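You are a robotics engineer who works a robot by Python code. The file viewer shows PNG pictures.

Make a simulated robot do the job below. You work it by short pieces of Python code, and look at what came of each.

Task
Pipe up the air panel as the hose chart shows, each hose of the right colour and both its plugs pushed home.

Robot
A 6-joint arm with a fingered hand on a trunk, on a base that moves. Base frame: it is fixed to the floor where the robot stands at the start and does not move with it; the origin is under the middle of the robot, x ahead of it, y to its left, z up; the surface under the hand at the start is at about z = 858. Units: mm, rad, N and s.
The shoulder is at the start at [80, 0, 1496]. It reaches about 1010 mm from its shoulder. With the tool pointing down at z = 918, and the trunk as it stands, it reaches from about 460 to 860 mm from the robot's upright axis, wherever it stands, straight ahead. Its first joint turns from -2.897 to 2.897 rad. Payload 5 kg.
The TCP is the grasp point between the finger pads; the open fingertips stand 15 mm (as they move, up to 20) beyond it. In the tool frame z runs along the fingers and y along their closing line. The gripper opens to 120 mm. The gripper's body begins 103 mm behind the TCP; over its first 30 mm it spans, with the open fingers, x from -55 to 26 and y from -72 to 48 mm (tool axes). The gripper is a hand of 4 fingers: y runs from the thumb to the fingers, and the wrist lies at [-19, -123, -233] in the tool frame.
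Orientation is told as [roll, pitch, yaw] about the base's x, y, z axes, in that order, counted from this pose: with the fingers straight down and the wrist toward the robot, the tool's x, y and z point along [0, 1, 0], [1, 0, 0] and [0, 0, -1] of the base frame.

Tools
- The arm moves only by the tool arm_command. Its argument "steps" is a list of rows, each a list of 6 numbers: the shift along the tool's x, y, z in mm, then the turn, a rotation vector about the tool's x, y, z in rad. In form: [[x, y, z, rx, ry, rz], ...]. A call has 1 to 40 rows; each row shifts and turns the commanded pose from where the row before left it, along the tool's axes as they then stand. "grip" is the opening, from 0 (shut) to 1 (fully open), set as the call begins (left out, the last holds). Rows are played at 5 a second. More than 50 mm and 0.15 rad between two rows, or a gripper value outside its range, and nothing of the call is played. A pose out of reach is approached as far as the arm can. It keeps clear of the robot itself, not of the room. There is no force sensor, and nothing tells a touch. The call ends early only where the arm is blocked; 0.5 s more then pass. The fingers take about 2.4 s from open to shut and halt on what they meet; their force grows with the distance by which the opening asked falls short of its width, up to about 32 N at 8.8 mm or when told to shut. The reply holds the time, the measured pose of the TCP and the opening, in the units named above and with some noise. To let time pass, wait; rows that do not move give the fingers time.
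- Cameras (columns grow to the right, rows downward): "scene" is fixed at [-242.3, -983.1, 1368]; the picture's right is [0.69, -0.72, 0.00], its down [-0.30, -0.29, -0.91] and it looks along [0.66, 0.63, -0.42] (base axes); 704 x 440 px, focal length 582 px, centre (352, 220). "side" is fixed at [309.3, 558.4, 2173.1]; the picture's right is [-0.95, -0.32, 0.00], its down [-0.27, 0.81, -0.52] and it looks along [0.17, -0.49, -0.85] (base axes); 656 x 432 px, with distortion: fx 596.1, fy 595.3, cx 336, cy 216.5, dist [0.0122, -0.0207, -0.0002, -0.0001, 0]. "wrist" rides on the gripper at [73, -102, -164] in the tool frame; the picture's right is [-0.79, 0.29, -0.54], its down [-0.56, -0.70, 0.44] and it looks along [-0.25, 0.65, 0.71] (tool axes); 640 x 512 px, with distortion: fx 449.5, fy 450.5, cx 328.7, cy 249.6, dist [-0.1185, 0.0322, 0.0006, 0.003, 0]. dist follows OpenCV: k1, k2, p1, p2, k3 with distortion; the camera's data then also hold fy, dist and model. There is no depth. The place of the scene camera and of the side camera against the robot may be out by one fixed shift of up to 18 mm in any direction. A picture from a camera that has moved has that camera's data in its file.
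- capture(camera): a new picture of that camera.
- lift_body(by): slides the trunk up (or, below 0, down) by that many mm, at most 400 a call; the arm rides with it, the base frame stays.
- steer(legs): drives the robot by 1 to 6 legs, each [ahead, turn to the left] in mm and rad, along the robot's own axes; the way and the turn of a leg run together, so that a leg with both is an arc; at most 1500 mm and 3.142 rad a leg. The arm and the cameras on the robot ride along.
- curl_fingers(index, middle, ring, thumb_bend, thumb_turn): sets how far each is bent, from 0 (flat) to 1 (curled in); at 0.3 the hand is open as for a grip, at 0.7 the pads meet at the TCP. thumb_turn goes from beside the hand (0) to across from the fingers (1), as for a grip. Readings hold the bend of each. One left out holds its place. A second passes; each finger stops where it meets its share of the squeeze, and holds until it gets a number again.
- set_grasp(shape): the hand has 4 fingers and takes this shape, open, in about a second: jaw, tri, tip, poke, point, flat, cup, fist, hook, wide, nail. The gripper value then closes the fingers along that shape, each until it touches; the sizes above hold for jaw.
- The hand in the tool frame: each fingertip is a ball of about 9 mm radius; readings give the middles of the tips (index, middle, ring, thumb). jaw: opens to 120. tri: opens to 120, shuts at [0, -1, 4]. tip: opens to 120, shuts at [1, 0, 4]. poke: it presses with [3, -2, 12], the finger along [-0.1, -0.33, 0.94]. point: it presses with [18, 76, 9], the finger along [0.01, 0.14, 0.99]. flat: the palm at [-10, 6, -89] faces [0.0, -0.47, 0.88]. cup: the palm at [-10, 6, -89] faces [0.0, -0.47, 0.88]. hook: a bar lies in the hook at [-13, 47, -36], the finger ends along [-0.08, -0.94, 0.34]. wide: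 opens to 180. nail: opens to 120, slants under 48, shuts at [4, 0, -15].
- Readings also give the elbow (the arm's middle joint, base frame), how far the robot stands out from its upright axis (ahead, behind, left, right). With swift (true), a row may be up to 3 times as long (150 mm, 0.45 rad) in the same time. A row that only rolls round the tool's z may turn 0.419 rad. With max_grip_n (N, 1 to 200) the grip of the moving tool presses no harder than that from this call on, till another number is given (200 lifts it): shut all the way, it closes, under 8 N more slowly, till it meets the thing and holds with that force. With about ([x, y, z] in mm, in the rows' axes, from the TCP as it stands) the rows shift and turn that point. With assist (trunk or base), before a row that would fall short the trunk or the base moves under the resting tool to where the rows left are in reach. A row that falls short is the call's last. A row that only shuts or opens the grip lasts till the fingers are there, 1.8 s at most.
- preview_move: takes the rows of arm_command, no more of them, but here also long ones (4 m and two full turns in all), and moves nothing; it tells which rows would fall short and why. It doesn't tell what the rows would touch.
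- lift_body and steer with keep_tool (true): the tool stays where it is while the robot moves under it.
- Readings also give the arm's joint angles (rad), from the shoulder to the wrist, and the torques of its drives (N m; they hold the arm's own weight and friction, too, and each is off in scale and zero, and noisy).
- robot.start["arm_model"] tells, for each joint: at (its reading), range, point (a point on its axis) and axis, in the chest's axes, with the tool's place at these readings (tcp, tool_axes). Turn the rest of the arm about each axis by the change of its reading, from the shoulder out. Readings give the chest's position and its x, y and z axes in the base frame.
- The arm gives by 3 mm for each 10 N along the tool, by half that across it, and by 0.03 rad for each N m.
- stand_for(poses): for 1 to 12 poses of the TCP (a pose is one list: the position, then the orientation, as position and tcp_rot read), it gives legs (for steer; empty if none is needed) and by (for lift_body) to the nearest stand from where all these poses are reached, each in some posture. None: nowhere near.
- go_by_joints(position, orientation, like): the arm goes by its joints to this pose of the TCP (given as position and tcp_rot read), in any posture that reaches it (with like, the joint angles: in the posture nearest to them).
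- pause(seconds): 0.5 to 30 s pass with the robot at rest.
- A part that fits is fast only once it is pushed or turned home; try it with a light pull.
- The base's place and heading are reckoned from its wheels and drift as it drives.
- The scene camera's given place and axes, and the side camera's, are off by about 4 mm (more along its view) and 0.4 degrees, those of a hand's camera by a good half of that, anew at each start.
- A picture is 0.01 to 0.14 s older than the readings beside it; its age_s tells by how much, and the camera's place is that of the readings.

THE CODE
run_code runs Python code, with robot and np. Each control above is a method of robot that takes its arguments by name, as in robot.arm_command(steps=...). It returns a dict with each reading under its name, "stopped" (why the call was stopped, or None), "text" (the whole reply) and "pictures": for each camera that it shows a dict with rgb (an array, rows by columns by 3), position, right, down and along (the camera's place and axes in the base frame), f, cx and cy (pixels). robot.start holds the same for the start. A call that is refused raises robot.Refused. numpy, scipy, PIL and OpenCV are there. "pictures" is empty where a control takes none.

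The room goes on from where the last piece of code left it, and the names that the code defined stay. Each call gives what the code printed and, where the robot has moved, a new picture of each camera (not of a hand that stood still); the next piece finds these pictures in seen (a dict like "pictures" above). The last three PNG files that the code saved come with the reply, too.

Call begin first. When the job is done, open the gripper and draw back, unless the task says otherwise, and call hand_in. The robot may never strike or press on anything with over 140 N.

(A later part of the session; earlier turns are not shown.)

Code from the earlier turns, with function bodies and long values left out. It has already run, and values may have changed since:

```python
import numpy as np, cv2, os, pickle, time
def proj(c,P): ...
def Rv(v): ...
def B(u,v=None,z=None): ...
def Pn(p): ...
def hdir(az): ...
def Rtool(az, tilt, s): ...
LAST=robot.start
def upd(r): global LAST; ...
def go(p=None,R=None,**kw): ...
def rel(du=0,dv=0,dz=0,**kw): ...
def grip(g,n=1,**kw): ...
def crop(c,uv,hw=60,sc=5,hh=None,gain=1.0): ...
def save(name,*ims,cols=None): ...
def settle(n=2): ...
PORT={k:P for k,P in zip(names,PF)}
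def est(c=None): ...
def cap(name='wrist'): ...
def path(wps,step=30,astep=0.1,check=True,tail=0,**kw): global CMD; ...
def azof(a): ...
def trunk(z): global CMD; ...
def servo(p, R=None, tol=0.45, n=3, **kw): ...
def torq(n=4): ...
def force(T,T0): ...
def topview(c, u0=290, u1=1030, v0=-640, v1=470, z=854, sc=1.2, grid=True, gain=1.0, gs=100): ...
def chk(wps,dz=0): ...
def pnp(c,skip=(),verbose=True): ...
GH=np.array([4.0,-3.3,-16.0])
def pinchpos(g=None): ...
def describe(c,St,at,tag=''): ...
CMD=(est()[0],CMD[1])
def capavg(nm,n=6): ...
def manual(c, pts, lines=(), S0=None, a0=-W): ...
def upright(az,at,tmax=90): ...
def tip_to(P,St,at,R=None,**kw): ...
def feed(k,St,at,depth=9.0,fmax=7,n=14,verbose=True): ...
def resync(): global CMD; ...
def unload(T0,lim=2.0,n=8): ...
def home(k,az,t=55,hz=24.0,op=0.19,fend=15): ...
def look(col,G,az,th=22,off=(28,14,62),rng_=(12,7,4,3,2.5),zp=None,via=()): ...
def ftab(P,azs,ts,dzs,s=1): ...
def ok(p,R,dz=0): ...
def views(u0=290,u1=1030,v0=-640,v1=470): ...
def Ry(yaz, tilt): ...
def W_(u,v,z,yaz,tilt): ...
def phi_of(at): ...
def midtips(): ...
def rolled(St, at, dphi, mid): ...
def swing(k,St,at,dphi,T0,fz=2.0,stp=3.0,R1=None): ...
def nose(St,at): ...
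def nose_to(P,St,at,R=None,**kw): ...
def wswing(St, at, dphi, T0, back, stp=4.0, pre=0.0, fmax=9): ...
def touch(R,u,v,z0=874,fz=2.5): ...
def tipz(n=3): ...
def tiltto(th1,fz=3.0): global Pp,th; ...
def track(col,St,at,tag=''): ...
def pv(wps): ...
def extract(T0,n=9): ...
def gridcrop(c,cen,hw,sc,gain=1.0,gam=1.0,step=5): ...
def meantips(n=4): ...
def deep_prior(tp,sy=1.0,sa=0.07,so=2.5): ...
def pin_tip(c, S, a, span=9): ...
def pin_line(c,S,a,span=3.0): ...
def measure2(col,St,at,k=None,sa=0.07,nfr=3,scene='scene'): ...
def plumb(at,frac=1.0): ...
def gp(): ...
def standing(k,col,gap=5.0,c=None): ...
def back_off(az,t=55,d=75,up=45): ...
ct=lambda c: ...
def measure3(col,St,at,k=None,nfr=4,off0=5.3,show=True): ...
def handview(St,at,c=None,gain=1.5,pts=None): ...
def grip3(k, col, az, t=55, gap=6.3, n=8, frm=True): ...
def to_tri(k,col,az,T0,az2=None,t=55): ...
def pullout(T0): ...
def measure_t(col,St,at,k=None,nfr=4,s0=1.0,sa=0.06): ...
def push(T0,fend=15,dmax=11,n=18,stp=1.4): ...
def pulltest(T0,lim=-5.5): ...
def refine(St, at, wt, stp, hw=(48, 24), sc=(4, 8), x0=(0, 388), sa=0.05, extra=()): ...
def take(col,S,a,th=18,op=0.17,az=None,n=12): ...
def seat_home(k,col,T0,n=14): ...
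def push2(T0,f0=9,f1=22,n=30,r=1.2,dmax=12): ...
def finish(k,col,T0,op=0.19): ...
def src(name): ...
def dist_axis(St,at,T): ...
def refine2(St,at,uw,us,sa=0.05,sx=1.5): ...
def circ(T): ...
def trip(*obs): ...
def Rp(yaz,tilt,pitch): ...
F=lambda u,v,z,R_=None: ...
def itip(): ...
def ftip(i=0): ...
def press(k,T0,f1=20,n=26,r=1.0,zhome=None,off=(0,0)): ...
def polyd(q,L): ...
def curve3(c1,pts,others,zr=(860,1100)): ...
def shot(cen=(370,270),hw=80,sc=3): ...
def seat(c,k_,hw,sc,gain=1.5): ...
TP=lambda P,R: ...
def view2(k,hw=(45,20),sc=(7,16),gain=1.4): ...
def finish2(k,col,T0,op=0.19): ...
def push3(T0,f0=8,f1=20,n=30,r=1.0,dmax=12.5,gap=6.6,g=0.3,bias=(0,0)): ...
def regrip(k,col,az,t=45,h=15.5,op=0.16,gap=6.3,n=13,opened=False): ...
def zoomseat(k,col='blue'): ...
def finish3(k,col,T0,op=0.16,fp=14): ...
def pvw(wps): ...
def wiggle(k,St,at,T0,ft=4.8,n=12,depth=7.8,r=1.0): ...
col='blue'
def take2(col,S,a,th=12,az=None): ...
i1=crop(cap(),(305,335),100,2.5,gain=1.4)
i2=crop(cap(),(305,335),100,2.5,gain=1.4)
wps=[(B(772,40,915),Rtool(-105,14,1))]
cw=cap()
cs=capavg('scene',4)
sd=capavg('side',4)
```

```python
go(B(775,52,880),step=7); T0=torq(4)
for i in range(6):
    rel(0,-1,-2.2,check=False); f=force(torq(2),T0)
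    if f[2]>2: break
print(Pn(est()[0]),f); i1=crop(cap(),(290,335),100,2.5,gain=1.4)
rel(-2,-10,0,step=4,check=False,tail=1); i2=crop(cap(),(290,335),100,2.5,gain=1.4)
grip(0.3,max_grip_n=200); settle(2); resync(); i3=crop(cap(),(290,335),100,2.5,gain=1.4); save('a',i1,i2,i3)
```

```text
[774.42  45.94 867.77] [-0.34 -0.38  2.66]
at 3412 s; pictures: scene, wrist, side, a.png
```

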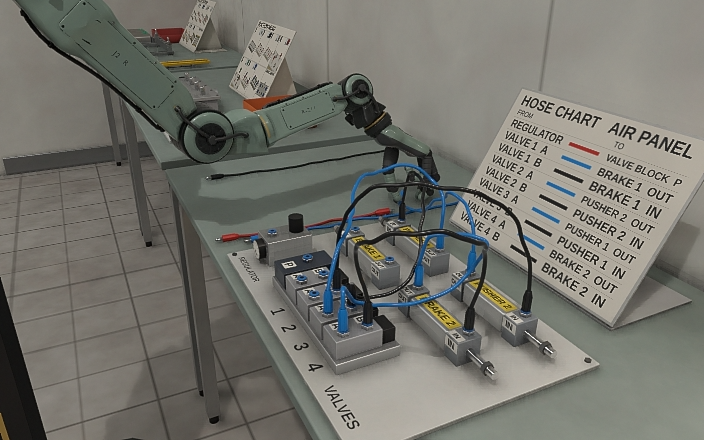

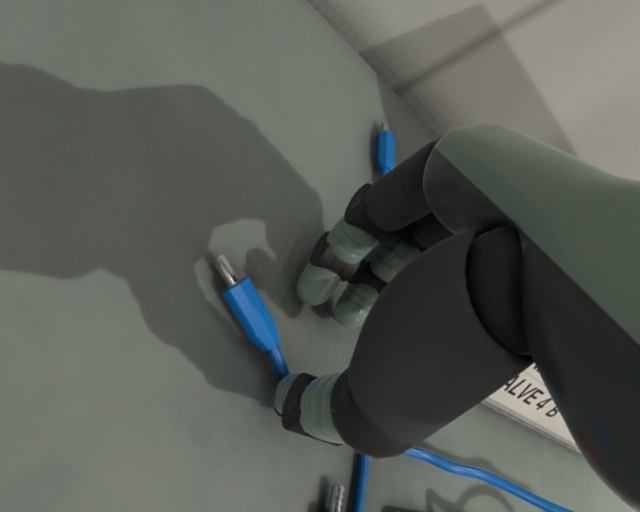

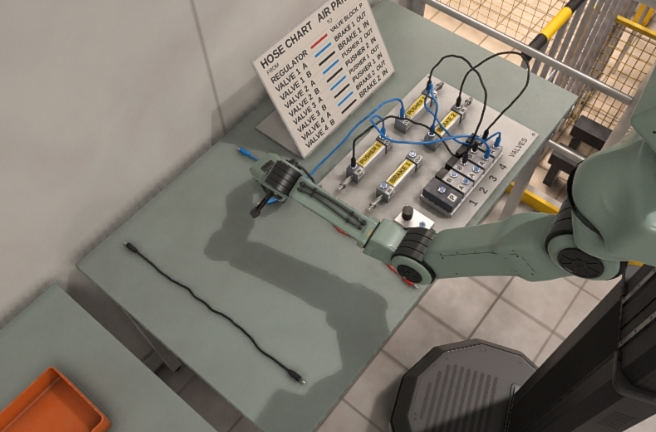

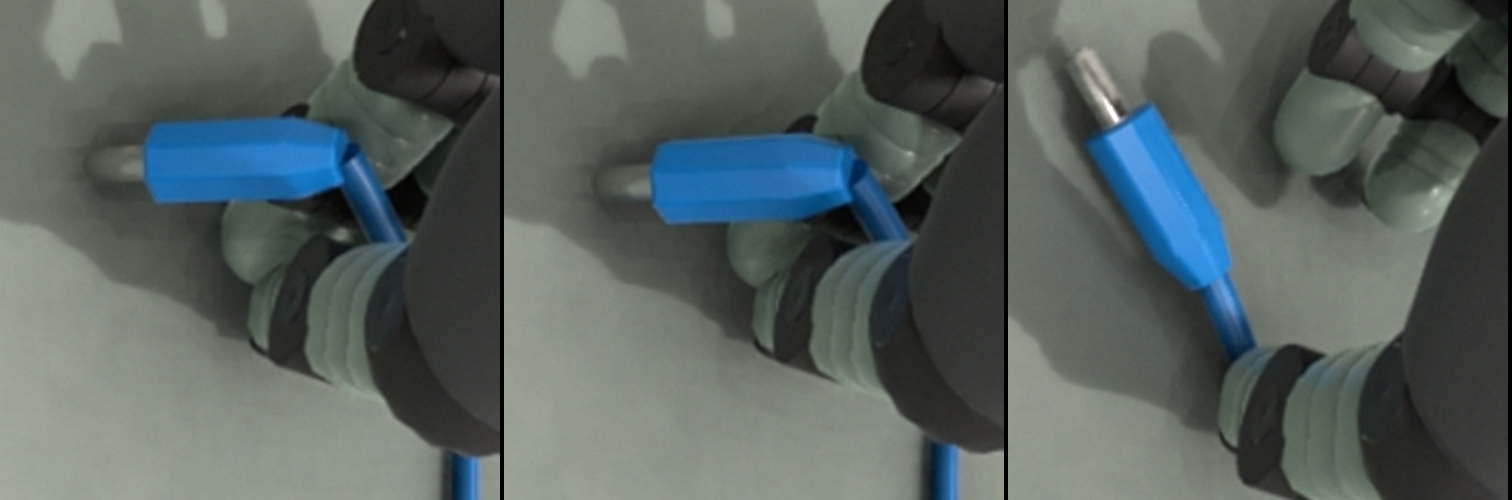

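```python
rel(-8,0,12,step=5,check=False); rel(0,0,45,step=12,check=False,tail=1)
upd(robot.set_grasp(shape='nail')); grip(0.18,max_grip_n=200); settle(1)
c=cap(); save('a',topview(c,690,880,-60,150,z=856.5,sc=4,gs=20))
```

```text
at 3418 s; pictures: scene, wrist, side, a.png
```

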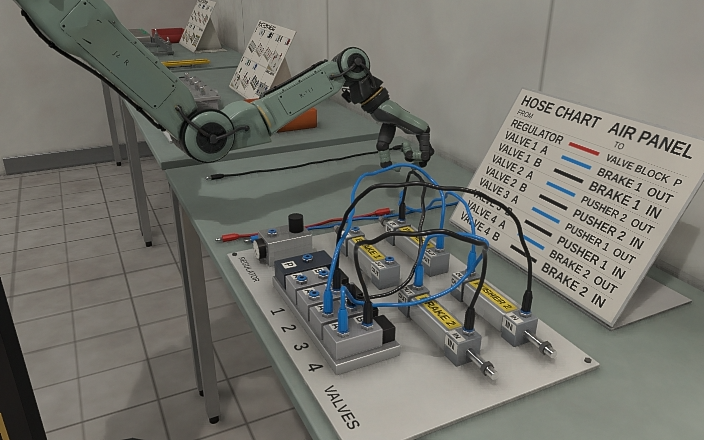

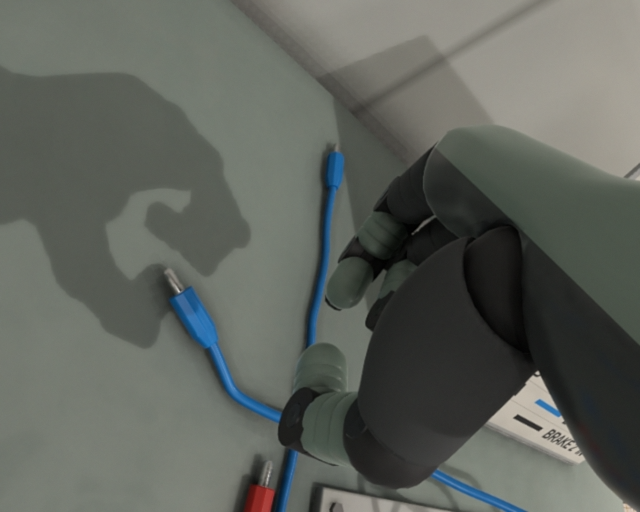

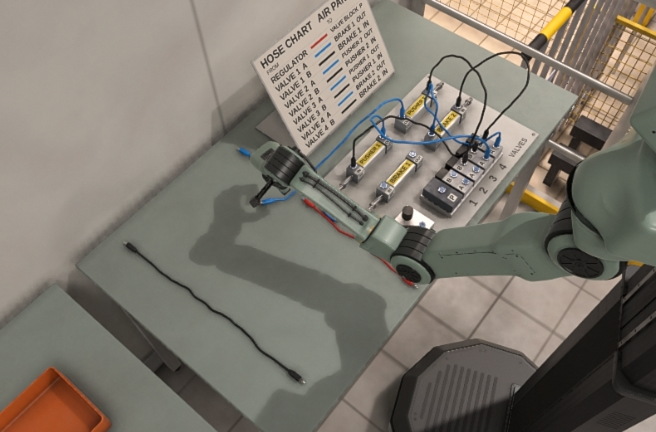

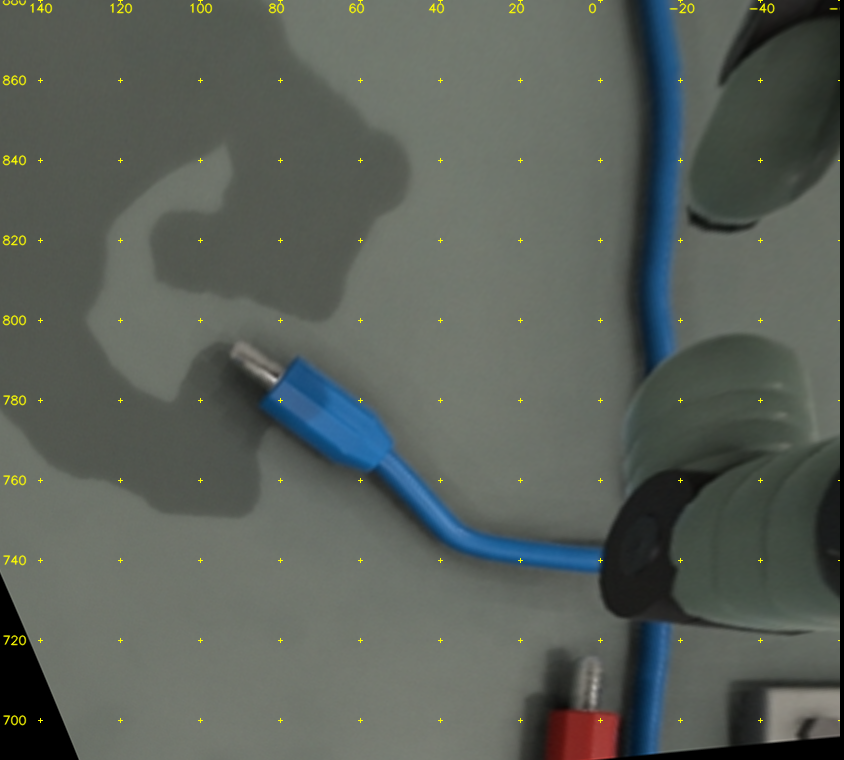

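```python
trunk(1440)
G=B(784,80,856.5)-hdir(55)*13
S,a,im,c=look(col,G,55,th=38,off=(10,14,62)); print('elbow',Pn(np.array(LAST['elbow'])))
save('a',im)
import glob
for f in sorted(glob.glob('lib*.py'),key=lambda s:int(s[3:-3])):
    t=open(f).read()
    if 'def take2' in t: i=t.index('def take2'); last=t[i:i+900]
print(last if 'last' in globals() else 'not found')
```

```text
sim err 0.0 margin 0.74 jump 0.12 [ 0.37  0.35  1.19  0.13 -0.65  0.75]
plug [785.08  79.83 856.56] 53.5 68 68 0.26
elbow [ 204.38   16.5  1049.  ]
not found
at 3423 s; pictures: scene, wrist, side, a.png
```

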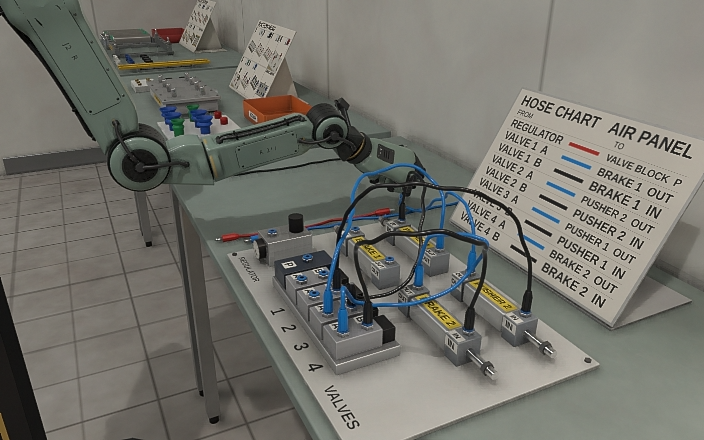

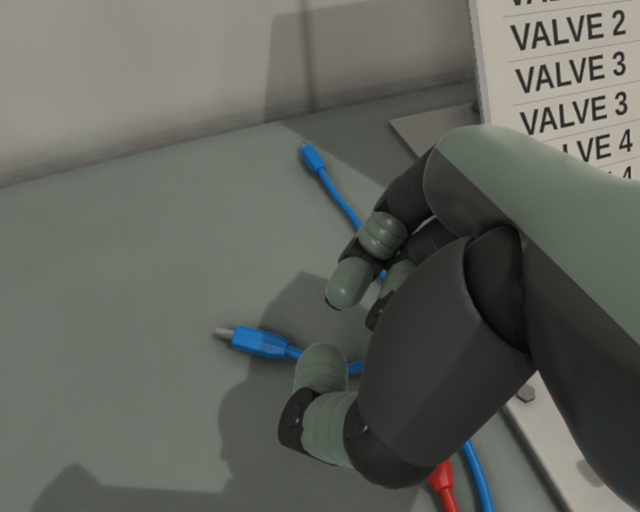

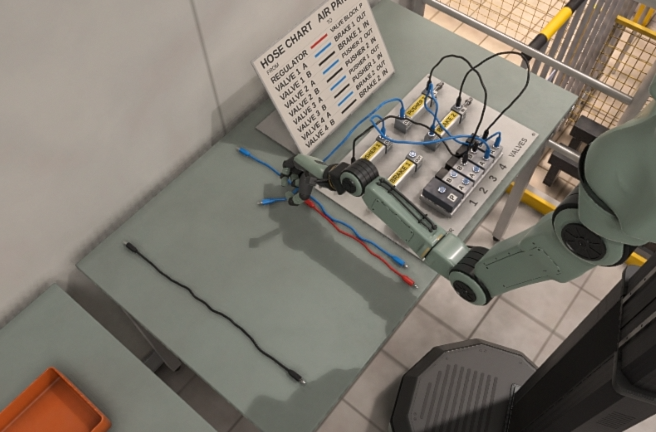

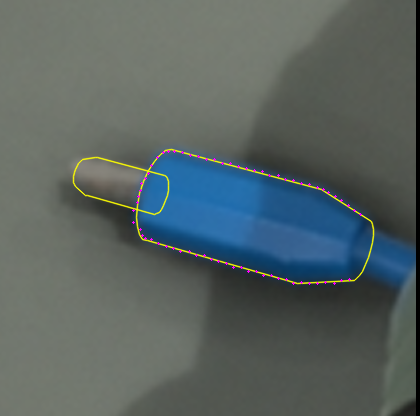

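```python
St,at,ims=take2(col,S,a,th=38); save('a',*ims); print('elbow',Pn(np.array(LAST['elbow'])),LAST['fingertips'])
```

```text
down: pinch-plug [ 1.   -0.61  8.08] F [-0.35 -0.05  6.14]
w 6.0 F [-0.06 -1.69  5.21]
 t3442.0 n46 rms0.26 S [10.79 -2.2  -1.  ] phi 33.2 yaw -2.2 grip 13.0 off [-4.84 -0.6   7.36] w 4.2
elbow [ 249.22   24.3  1065.6 ] [[6.4, 11.0, -14.4], [-10.4, -4.6, -65.6], [-33.3, -4.6, -75.2], [3.0, -15.0, -16.7]]
at 3442 s; pictures: scene, wrist, side, a.png
```

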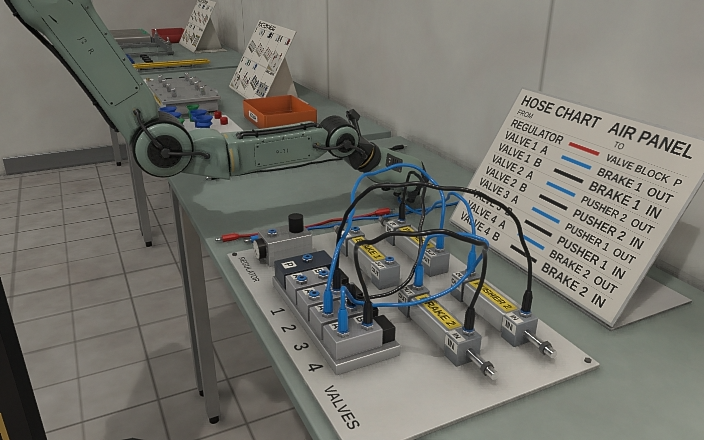

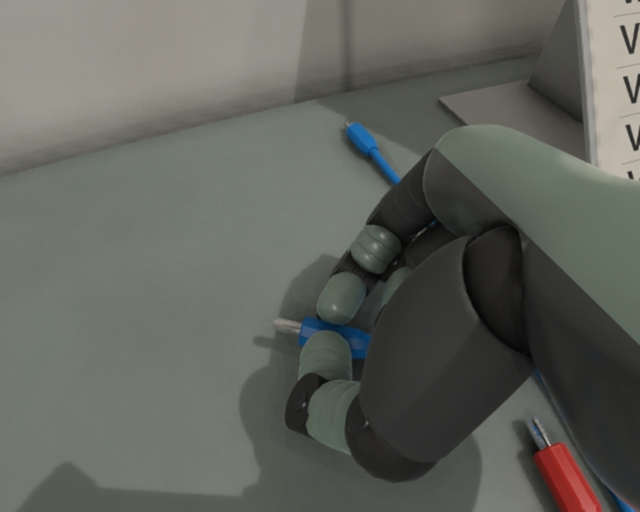

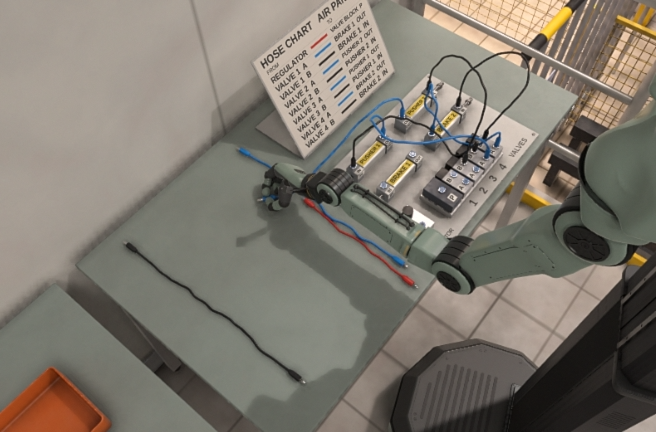

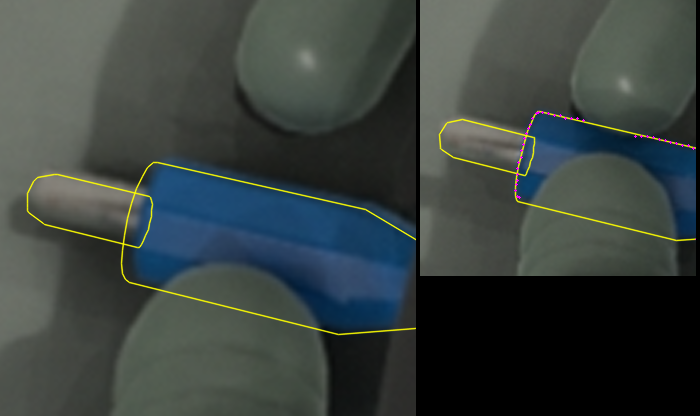

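```python
print(Pn(pinchpos()))
p=pinchpos(); go(CMD[0]+[0,0,866.5-p[2]],step=5,check=False,tail=1)
grip(0.18,max_grip_n=200); settle(1); resync(); rel(dz=25,step=10,check=False)
trunk(1385)
S,a,im,c=look(col,S-a*13,azof(a),th=20)
St,at,ims=take2(col,S,a,th=20); save('a',im,*ims); print('elbow',Pn(np.array(LAST['elbow'])))
```

```text
[775.2   66.35 879.49]
sim err 0.0 margin 0.74 jump 0.11 [ 0.28  0.44  1.31 -0.21 -1.05  0.86]
plug [787.46  76.55 856.61] 38.3 72 72 0.27
down: pinch-plug [ 0.55 -0.61  2.88] F [ 0.76 -0.05  5.72]
w 9.6 F [ 0.11 -0.45  4.84]
 t3466.8 n48 rms0.43 S [16.14 -1.65 -8.71] phi 13.9 yaw -1.2 grip 13.6 off [-0.87 -0.06  3.5 ] w 7.7
elbow [ 285.82   53.27 1040.4 ]
at 3467 s; pictures: scene, wrist, side, a.png
```

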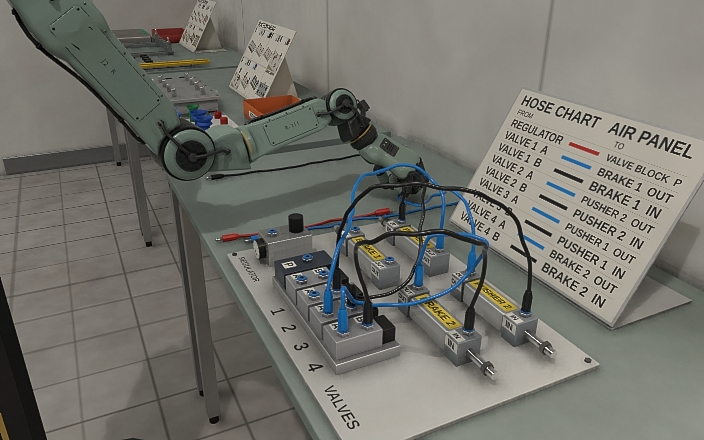

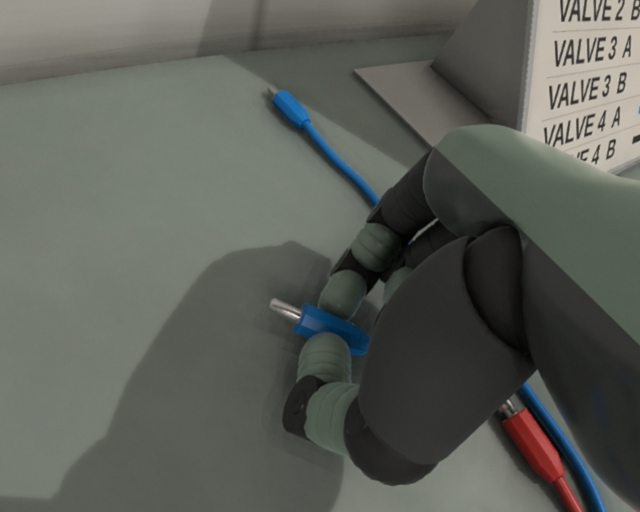

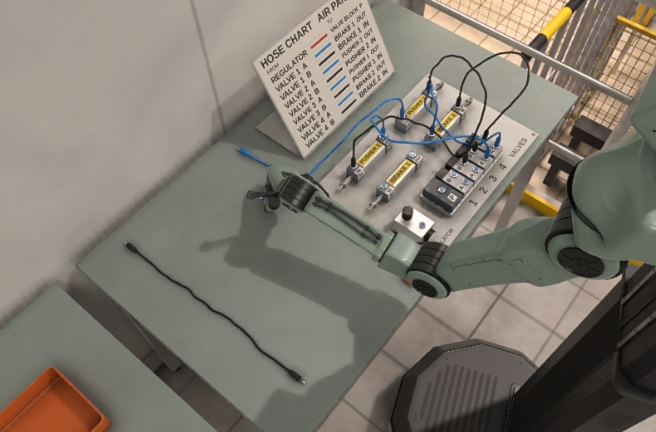

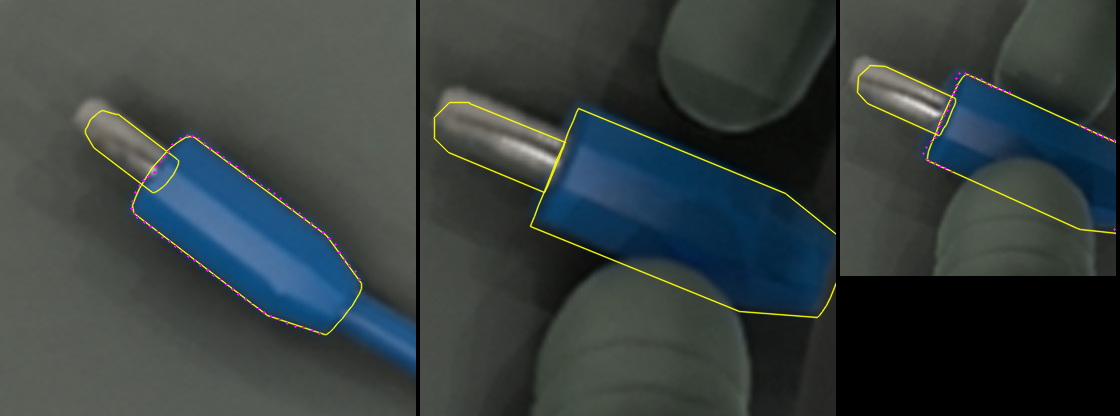

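```python
path([W_(735,60,935,-25,-15)],step=12,astep=0.07)
St,at,im=track(col,St,at); ims=[im]
trunk(1520)
wl=[W_(660,40,1000,-8,-5),W_(600,0,1070,0,25),W_(565,-70,1150,0,50),W_(530,-140,1150,0,60)]
print(chk(wl)); print(pvw(wl))
for w in wl:
    path([w],step=16,astep=0.09,tail=1); St,at,im=track(col,St,at); ims.append(im)
    if LAST['gripper_width']<3: break
save('a',*ims)
```

```text
t3468.6 n46 rms0.54 S [15.99 -1.84 -9.1 ] phi 10.1 yaw -1.9 grip 13.1 off [-0.73 -0.1   4.09] w 7.0
sim err 0.0 margin 0.36 jump 0.12 [ 0.32 -0.    2.2  -0.82 -1.33 -0.54]
True
ok
 t3473.6 n50 rms0.54 S [16.87 -2.09 -8.16] phi 12.1 yaw -2.3 grip 14.4 off [-0.89 -0.05  4.15] w 6.5
 t3476.3 n49 rms0.55 S [16.99 -1.91 -8.86] phi 8.8 yaw -2.4 grip 13.9 off [-0.63 -0.12  4.05] w 6.6
 t3479.3 n50 rms0.62 S [16.73 -2.07 -9.15] phi 7.2 yaw -2.9 grip 13.5 off [-0.54 -0.18  4.18] w 6.6
 t3480.9 n45 rms0.60 S [14.94 -1.89 -9.33] phi 6.9 yaw -2.4 grip 11.7 off [-0.53 -0.19  4.29] w 6.6
at 3481 s; pictures: scene, wrist, side, a.png
```

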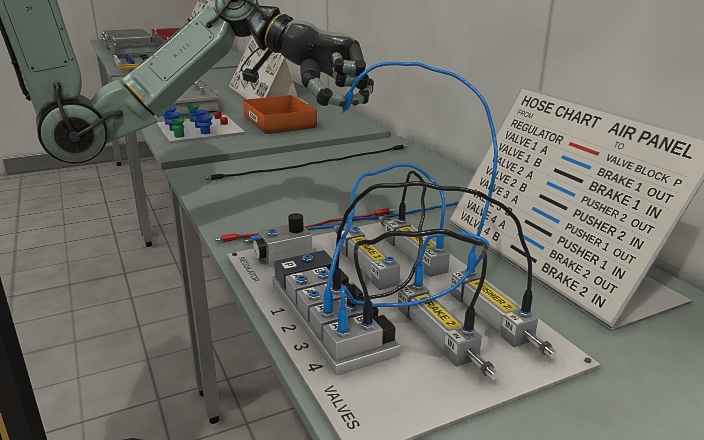

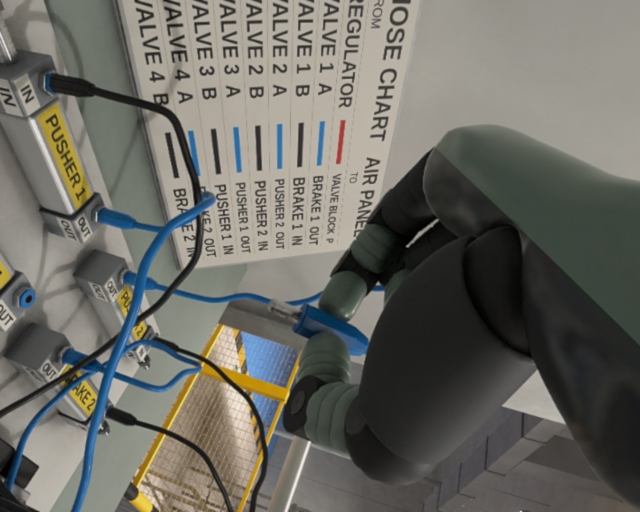

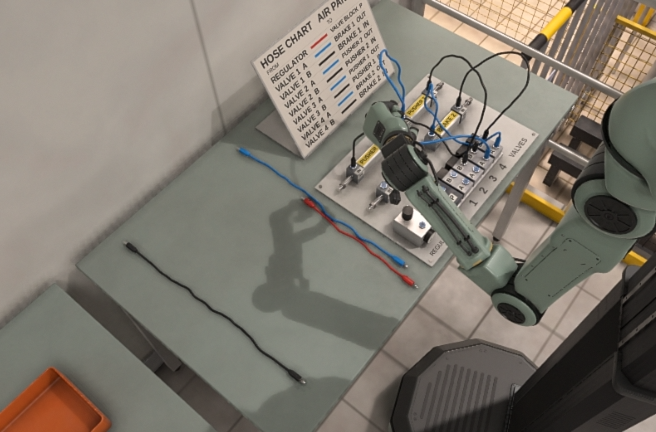

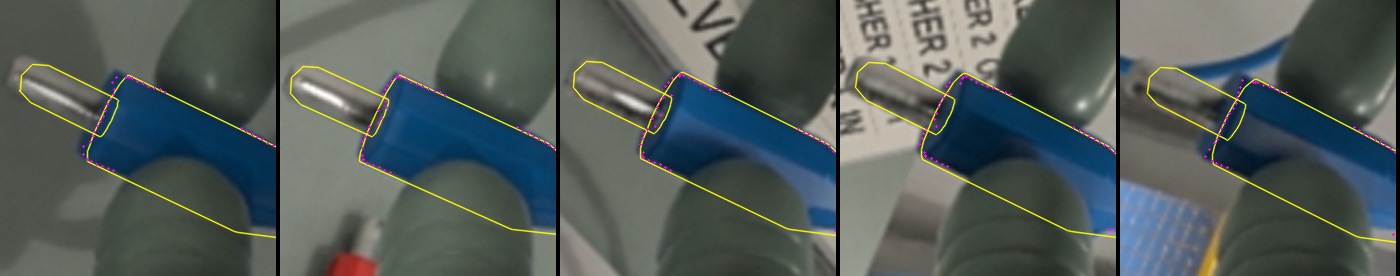

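```python
k='B1IN'; az=-90
St=St+at*2
R=upright(az,at,82)
wps=[W_(530,-125,1060,0,72),TP(PORT[k]+[0,0,45],R)]
assert chk(wps); path(wps,step=15,astep=0.07,tail=1)
St,at,im0=track(col,St,at)
tip_to(PORT[k]+[0,0,14],St,at,step=10,tail=2)
cw=capavg('wrist',2); cs=capavg('scene',5)
save('a',gridcrop(cw,(295,322),45,8,step=10,gain=1.7,gam=0.8),gridcrop(cs,proj(cs,PORT[k]+[0,0,28])[0],20,18,step=5,gain=1.3)); save('b',im0)
```

```text
sim err 0.0 margin 0.45 jump 0.16 [ 0.2  -0.03  1.47 -1.55 -1.06  0.22]
 t3483.7 n47 rms0.55 S [15.34 -1.64 -8.09] phi 11.4 yaw -1.4 grip 12.6 off [-0.9  -0.13  4.43] w 6.6
at 3485 s; pictures: scene, wrist, side, a.png, b.png
```

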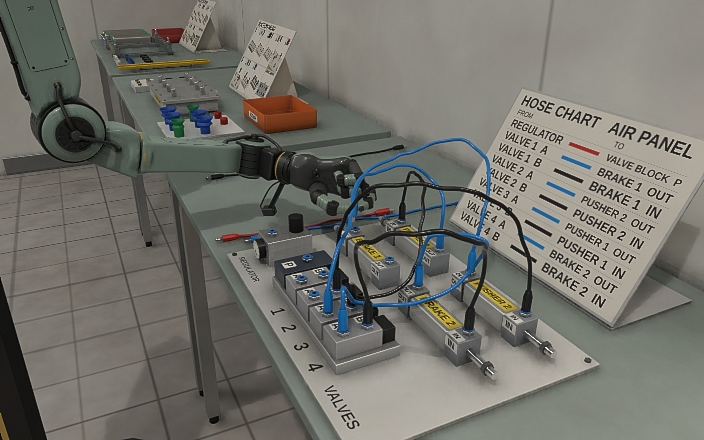

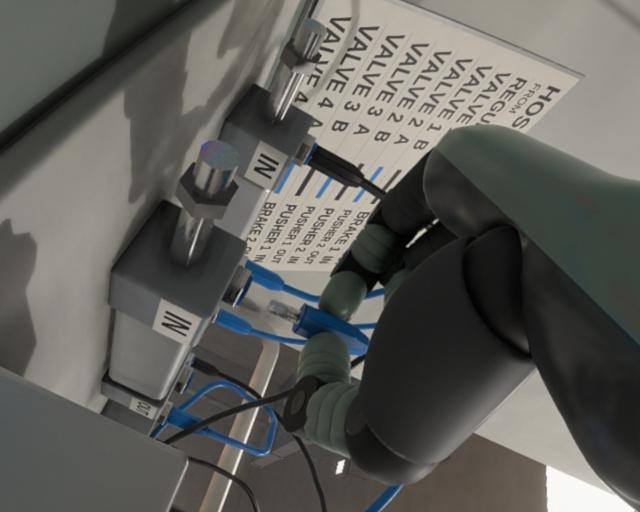

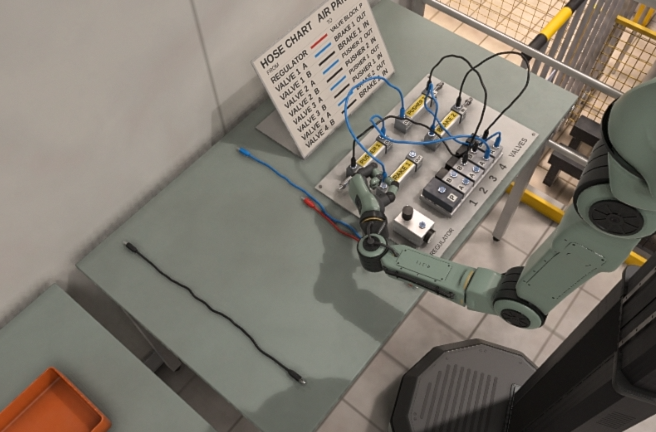

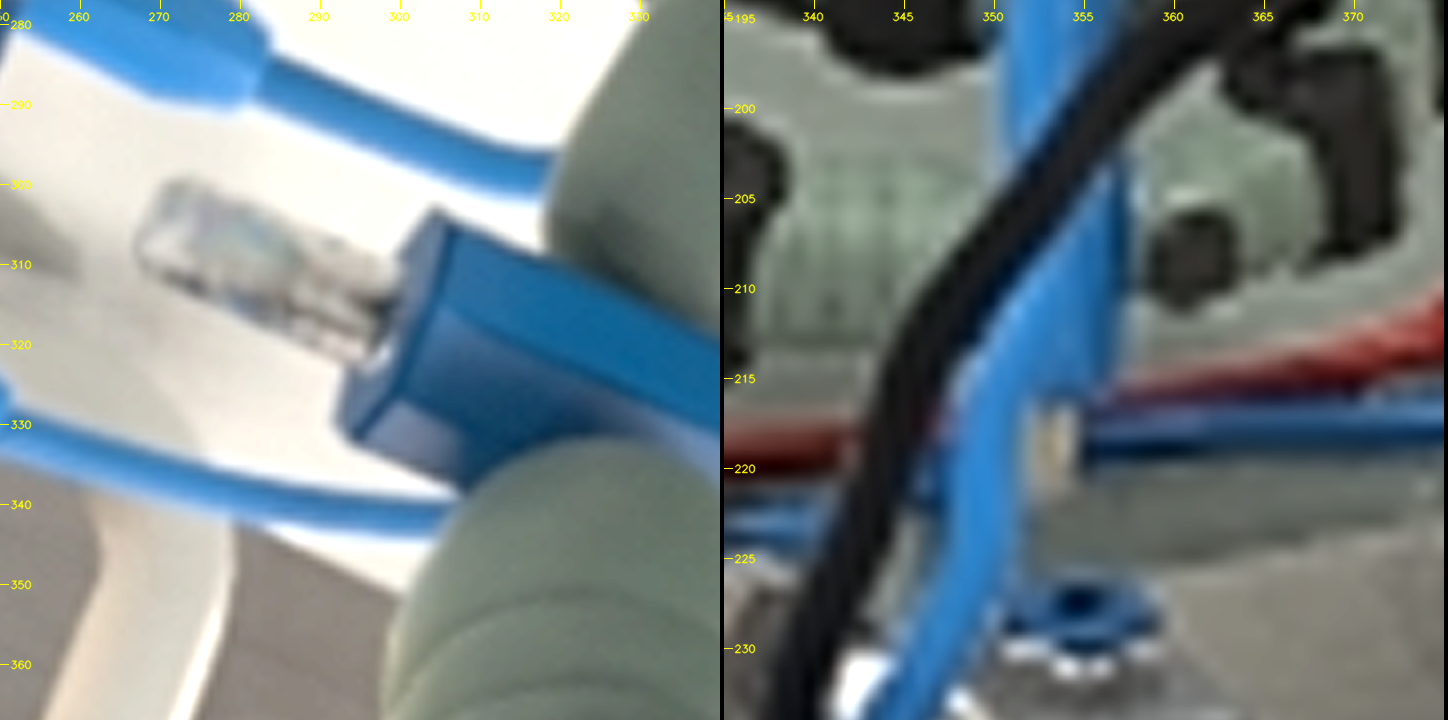

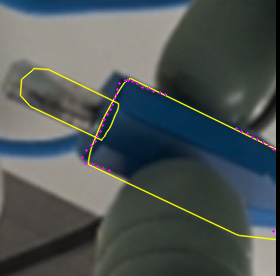

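```python
cwp=pnp(cw); p,_=cwp['est']
St,at,S,a=manual(cwp,[(cwp,15.2,(269,304.3)),(cs,15.2,(352.9,222.6)),(cwp,0,(299.3,317.2)),(cs,0,(353.3,215.6))],[(cwp,(330,331.3)),(cs,(354.1,203))],S0=p)
print('tip-port',Pn(S+a*14-PORT[k]),'axis',Pn(a))
tip_to(PORT[k]+[0,0,3.5],St,at,plumb(at,.6),step=5,astep=0.04,tail=2,check=False)
save('a',*view2(k)); p,R=est(); print('cam',Pn(p+R@np.array([73,-102,-164.])))
```

```text
pnp: none
res [-1.  -0.7 -0.2 -0.   0.9  0.8  0.1 -0.4  0.1 -0.6]
manual S [ 17.24  -3.06 -10.28] phi 6.1 yaw -6.5 grip 13.9 off [-0.38 -0.28  3.28] w 6.6
tip-port [-3.16  3.09 11.94] axis [-0.07  0.04 -1.  ]
tip-port [ 0.77 -0.08  3.83] axis [-0.03  0.01 -1.  ]
cam [456.1   23.74 877.9 ]
at 3486 s; pictures: scene, wrist, side, a.png
```

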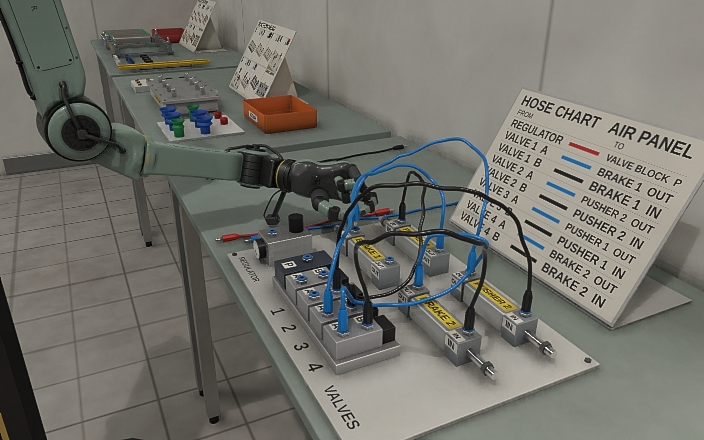

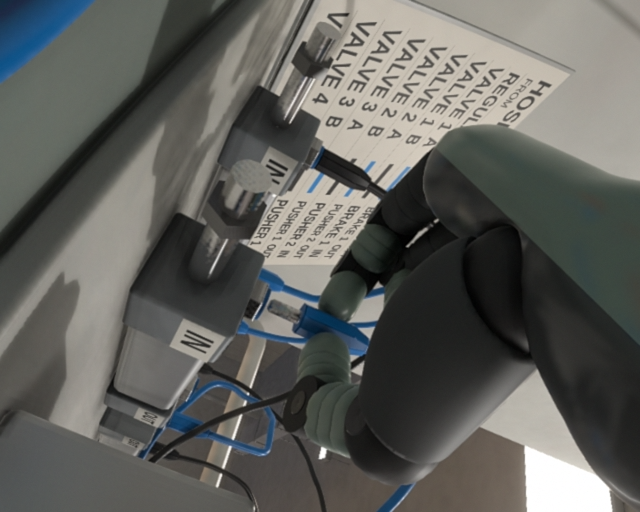

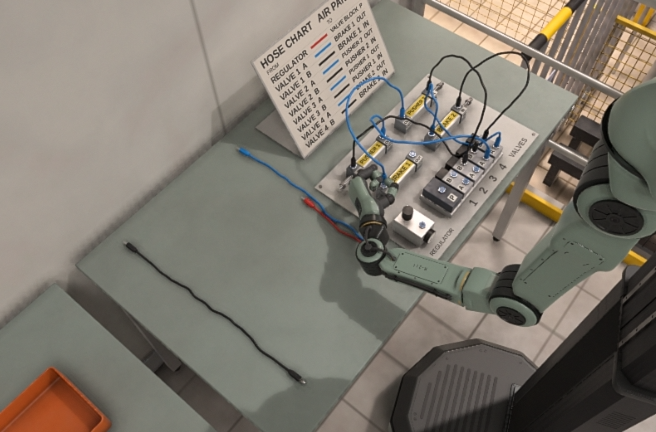

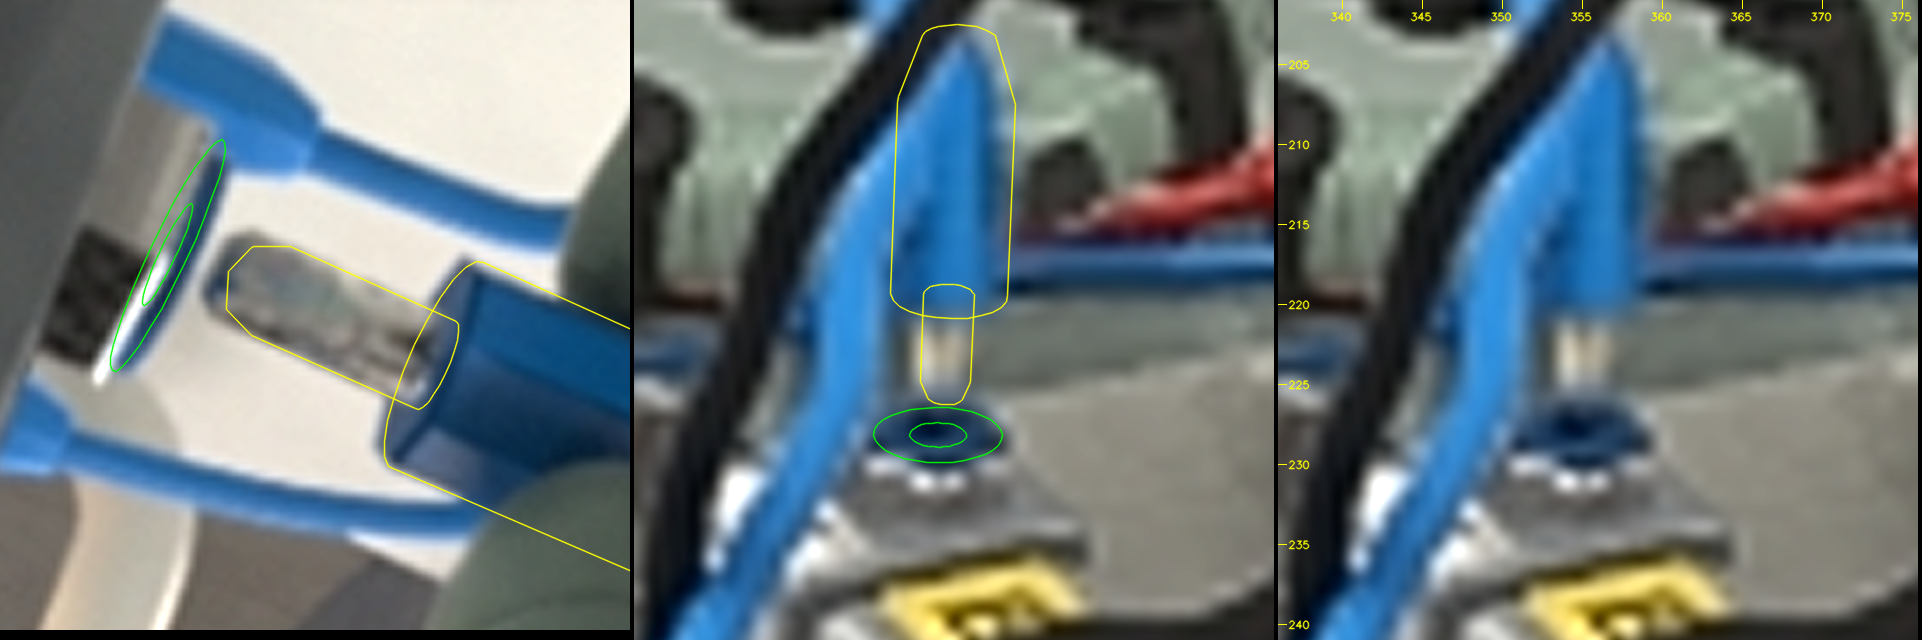

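```python
Rn=Rv(CMD[1][:,1]*np.radians(1.5))@CMD[1]
if (Rn@np.array([73,-102,-164.]))[2] < (CMD[1]@np.array([73,-102,-164.]))[2]: Rn=Rv(-CMD[1][:,1]*np.radians(1.5))@CMD[1]
tip_to(PORT[k]+[0,0,3.0],St,at,Rn,step=5,astep=0.04,tail=1,check=False)
z,f,T0=feed(k,St,at,depth=8.0,fmax=5.5)
if z>-7.0: z=wiggle(k,St,at,T0)
save('a',*view2(k))
```

```text
feed z:F 1.3:-0.4 -0.3:-0.1 -0.9:1.1 -2.6:2.3 -4.1:4.7 -6.4:3.7 -7.0:4.0 -7.6:6.9 last F [0.31 0.22 6.89] xy [0.22 0.08]
tip-port [ 0.06  0.33 -7.72] axis [-0.03  0.04 -1.  ]
at 3498 s; pictures: scene, wrist, side, a.png
```

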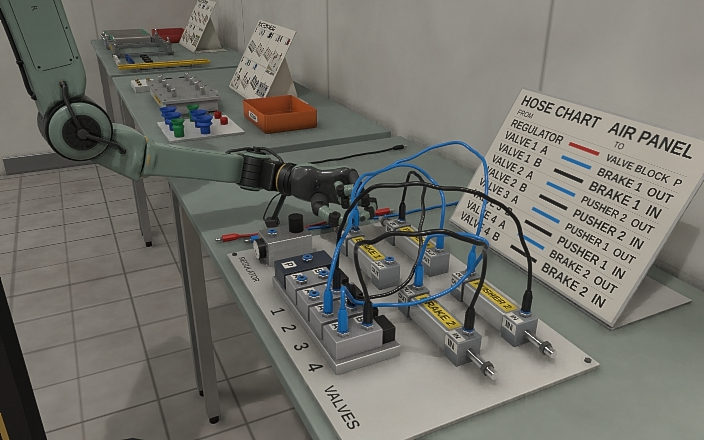

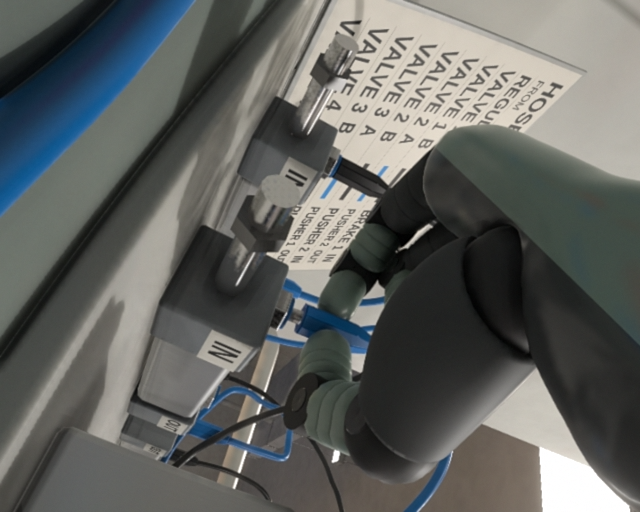

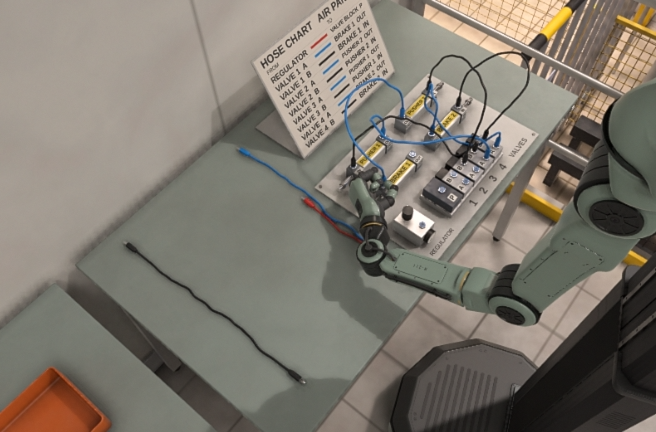

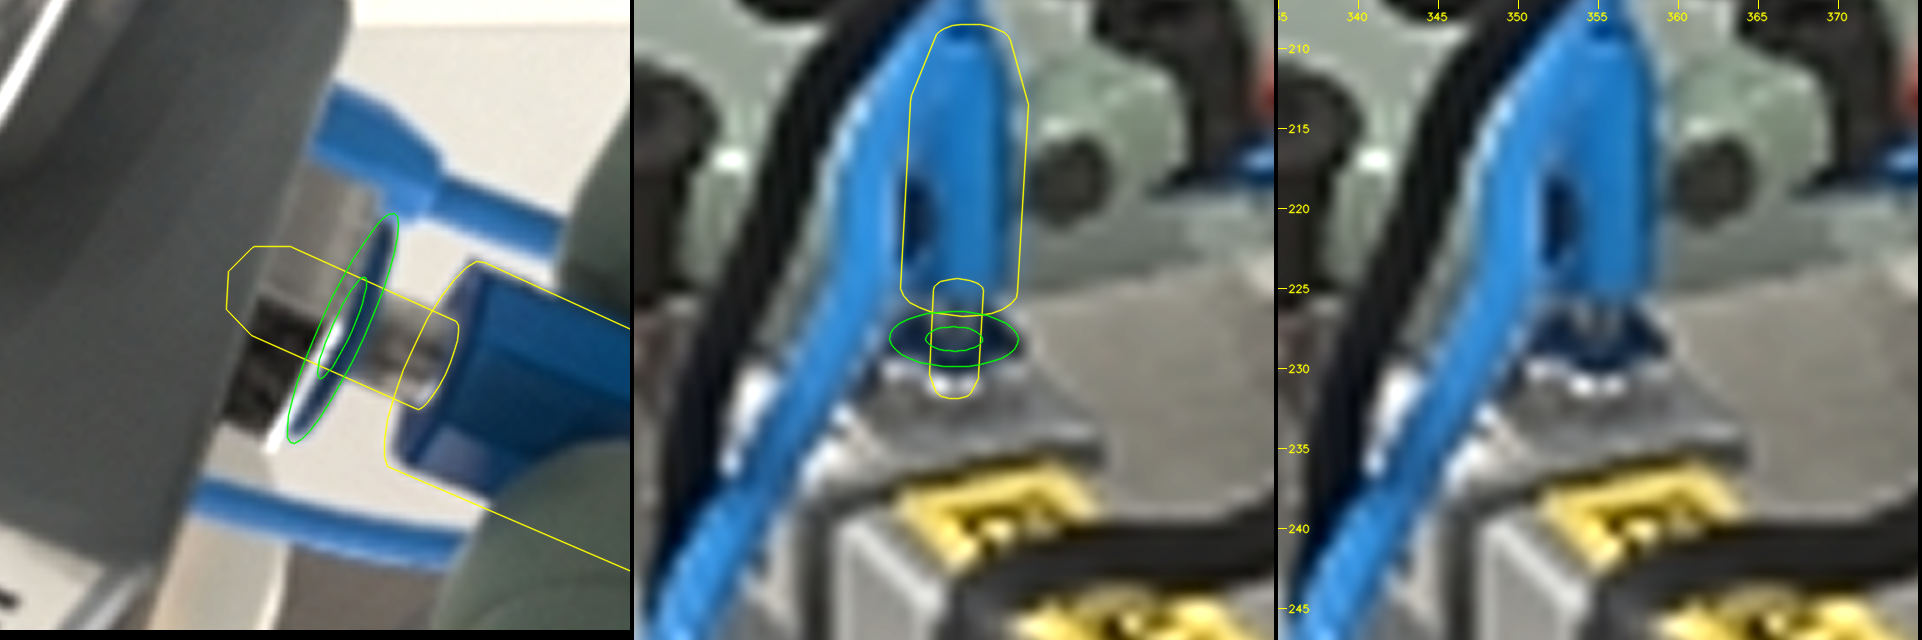

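```python
unload(T0); grip(0.17,max_grip_n=200); settle(1); resync()
t=48; R=Rtool(-90,t,1); ph=np.radians(90-t)
GQ=GH+np.array([0,0.8,0])+2.5*np.array([-np.sin(ph),0,np.cos(ph)])
P=PORT[k]+[0,0,6.8+16]
wps=[(P-Rtool(-90,66,1)@GQ,Rtool(-90,66,1)),(P-R@GQ,R)]; assert chk(wps); path(wps,step=4,astep=0.06,tail=1); print(servo(P-R@GQ,R,step=3,check=False))
S,a,im=standing(k,col,6.8); print(LAST['fingertips'])
save('a',im,gridcrop(capavg('scene',3),(360,210),22,10,step=10))
```

```text
sim err 0.0 margin 0.87 jump 0.15 [ 0.39 -0.06  1.7  -0.78 -0.94 -0.09]
[ 0.91 -0.11 -1.25]
standing B1IN gap 6.4 lean [0.01 0.06] n 74 rms 0.68
[[3.6, 19.8, -14.6], [-11.4, -3.8, -55.9], [-32.2, -7.8, -65.7], [3.2, -20.5, -16.4]]
at 3508 s; pictures: scene, wrist, side, a.png
```

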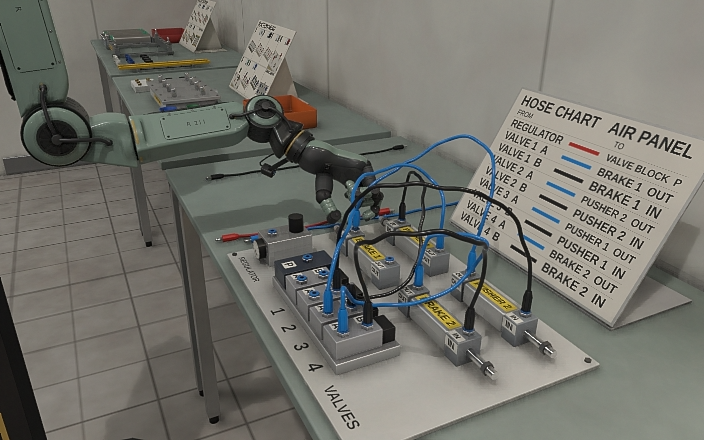

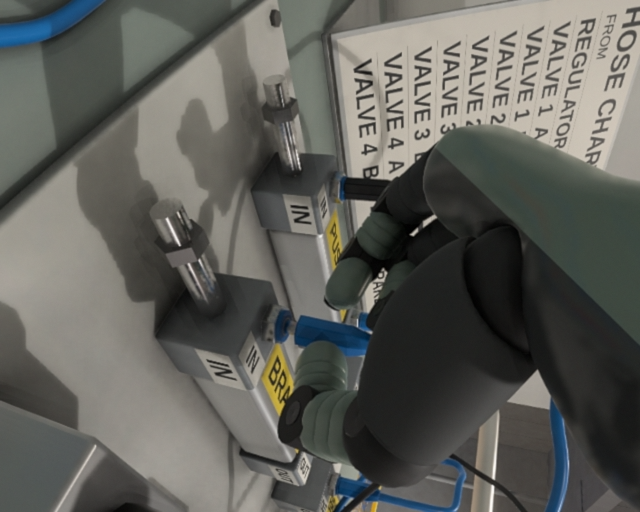

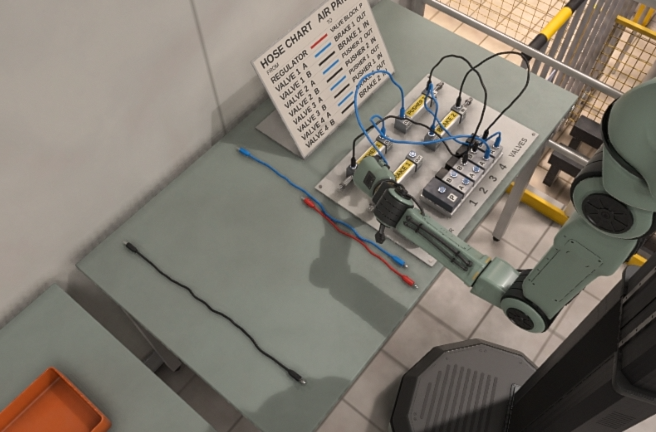

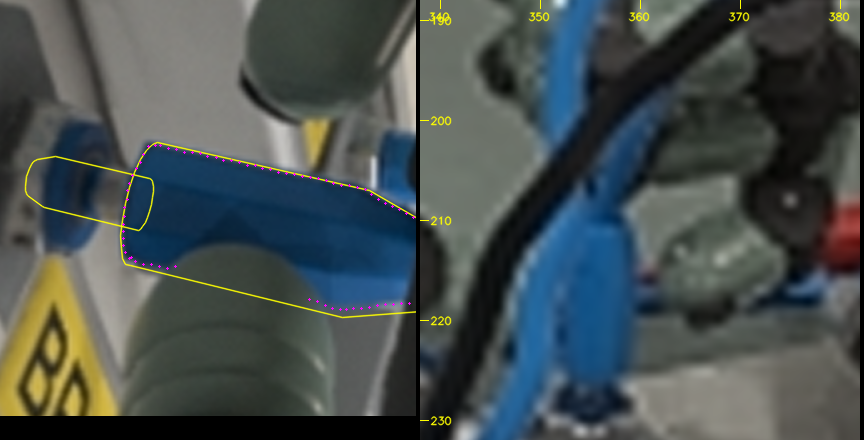

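```python
p,R=est(); e=(S-a*16)-(p+R@GQ); print(Pn(e)); go(CMD[0]+e*np.array([1,1,1]),check=False,tail=1)
T0=torq(4); grip(0,max_grip_n=5); settle(2); grip(0,max_grip_n=12); settle(1)
c=pnp(cap(),skip=(k,),verbose=False); p,R=c['est']; St,at=R.T@(S-p),R.T@a; describe(c,St,at,'held'); i1=handview(St,at,c); print(LAST['fingertips'],force(torq(2),T0))
pullout(T0); St,at,im=track(col,St,at)
save('a',i1,im)
```

```text
[-1.44 -1.88  0.81]
held S [14.28 -2.95 -4.76] phi 38.6 yaw 0.5 grip 15.2 off [-1.23 -0.69  1.55] w 6.7
[[4.7, 10.5, -14.9], [-11.2, -2.1, -68.8], [-33.4, -5.4, -78.1], [2.4, -17.1, -16.9]] [ 0.21  0.16 -1.34]
out 0.5:-5.1 1.3:-7.3 4.7:1.1 5.3:-0.0 8.9:0.1 10.2:0.2
 t3525.0 n51 rms0.55 S [14.38 -2.76 -3.74] phi 32.6 yaw -2.6 grip 15.3 off [-2.41  0.24  3.79] w 6.2
at 3525 s; pictures: scene, wrist, side, a.png
```

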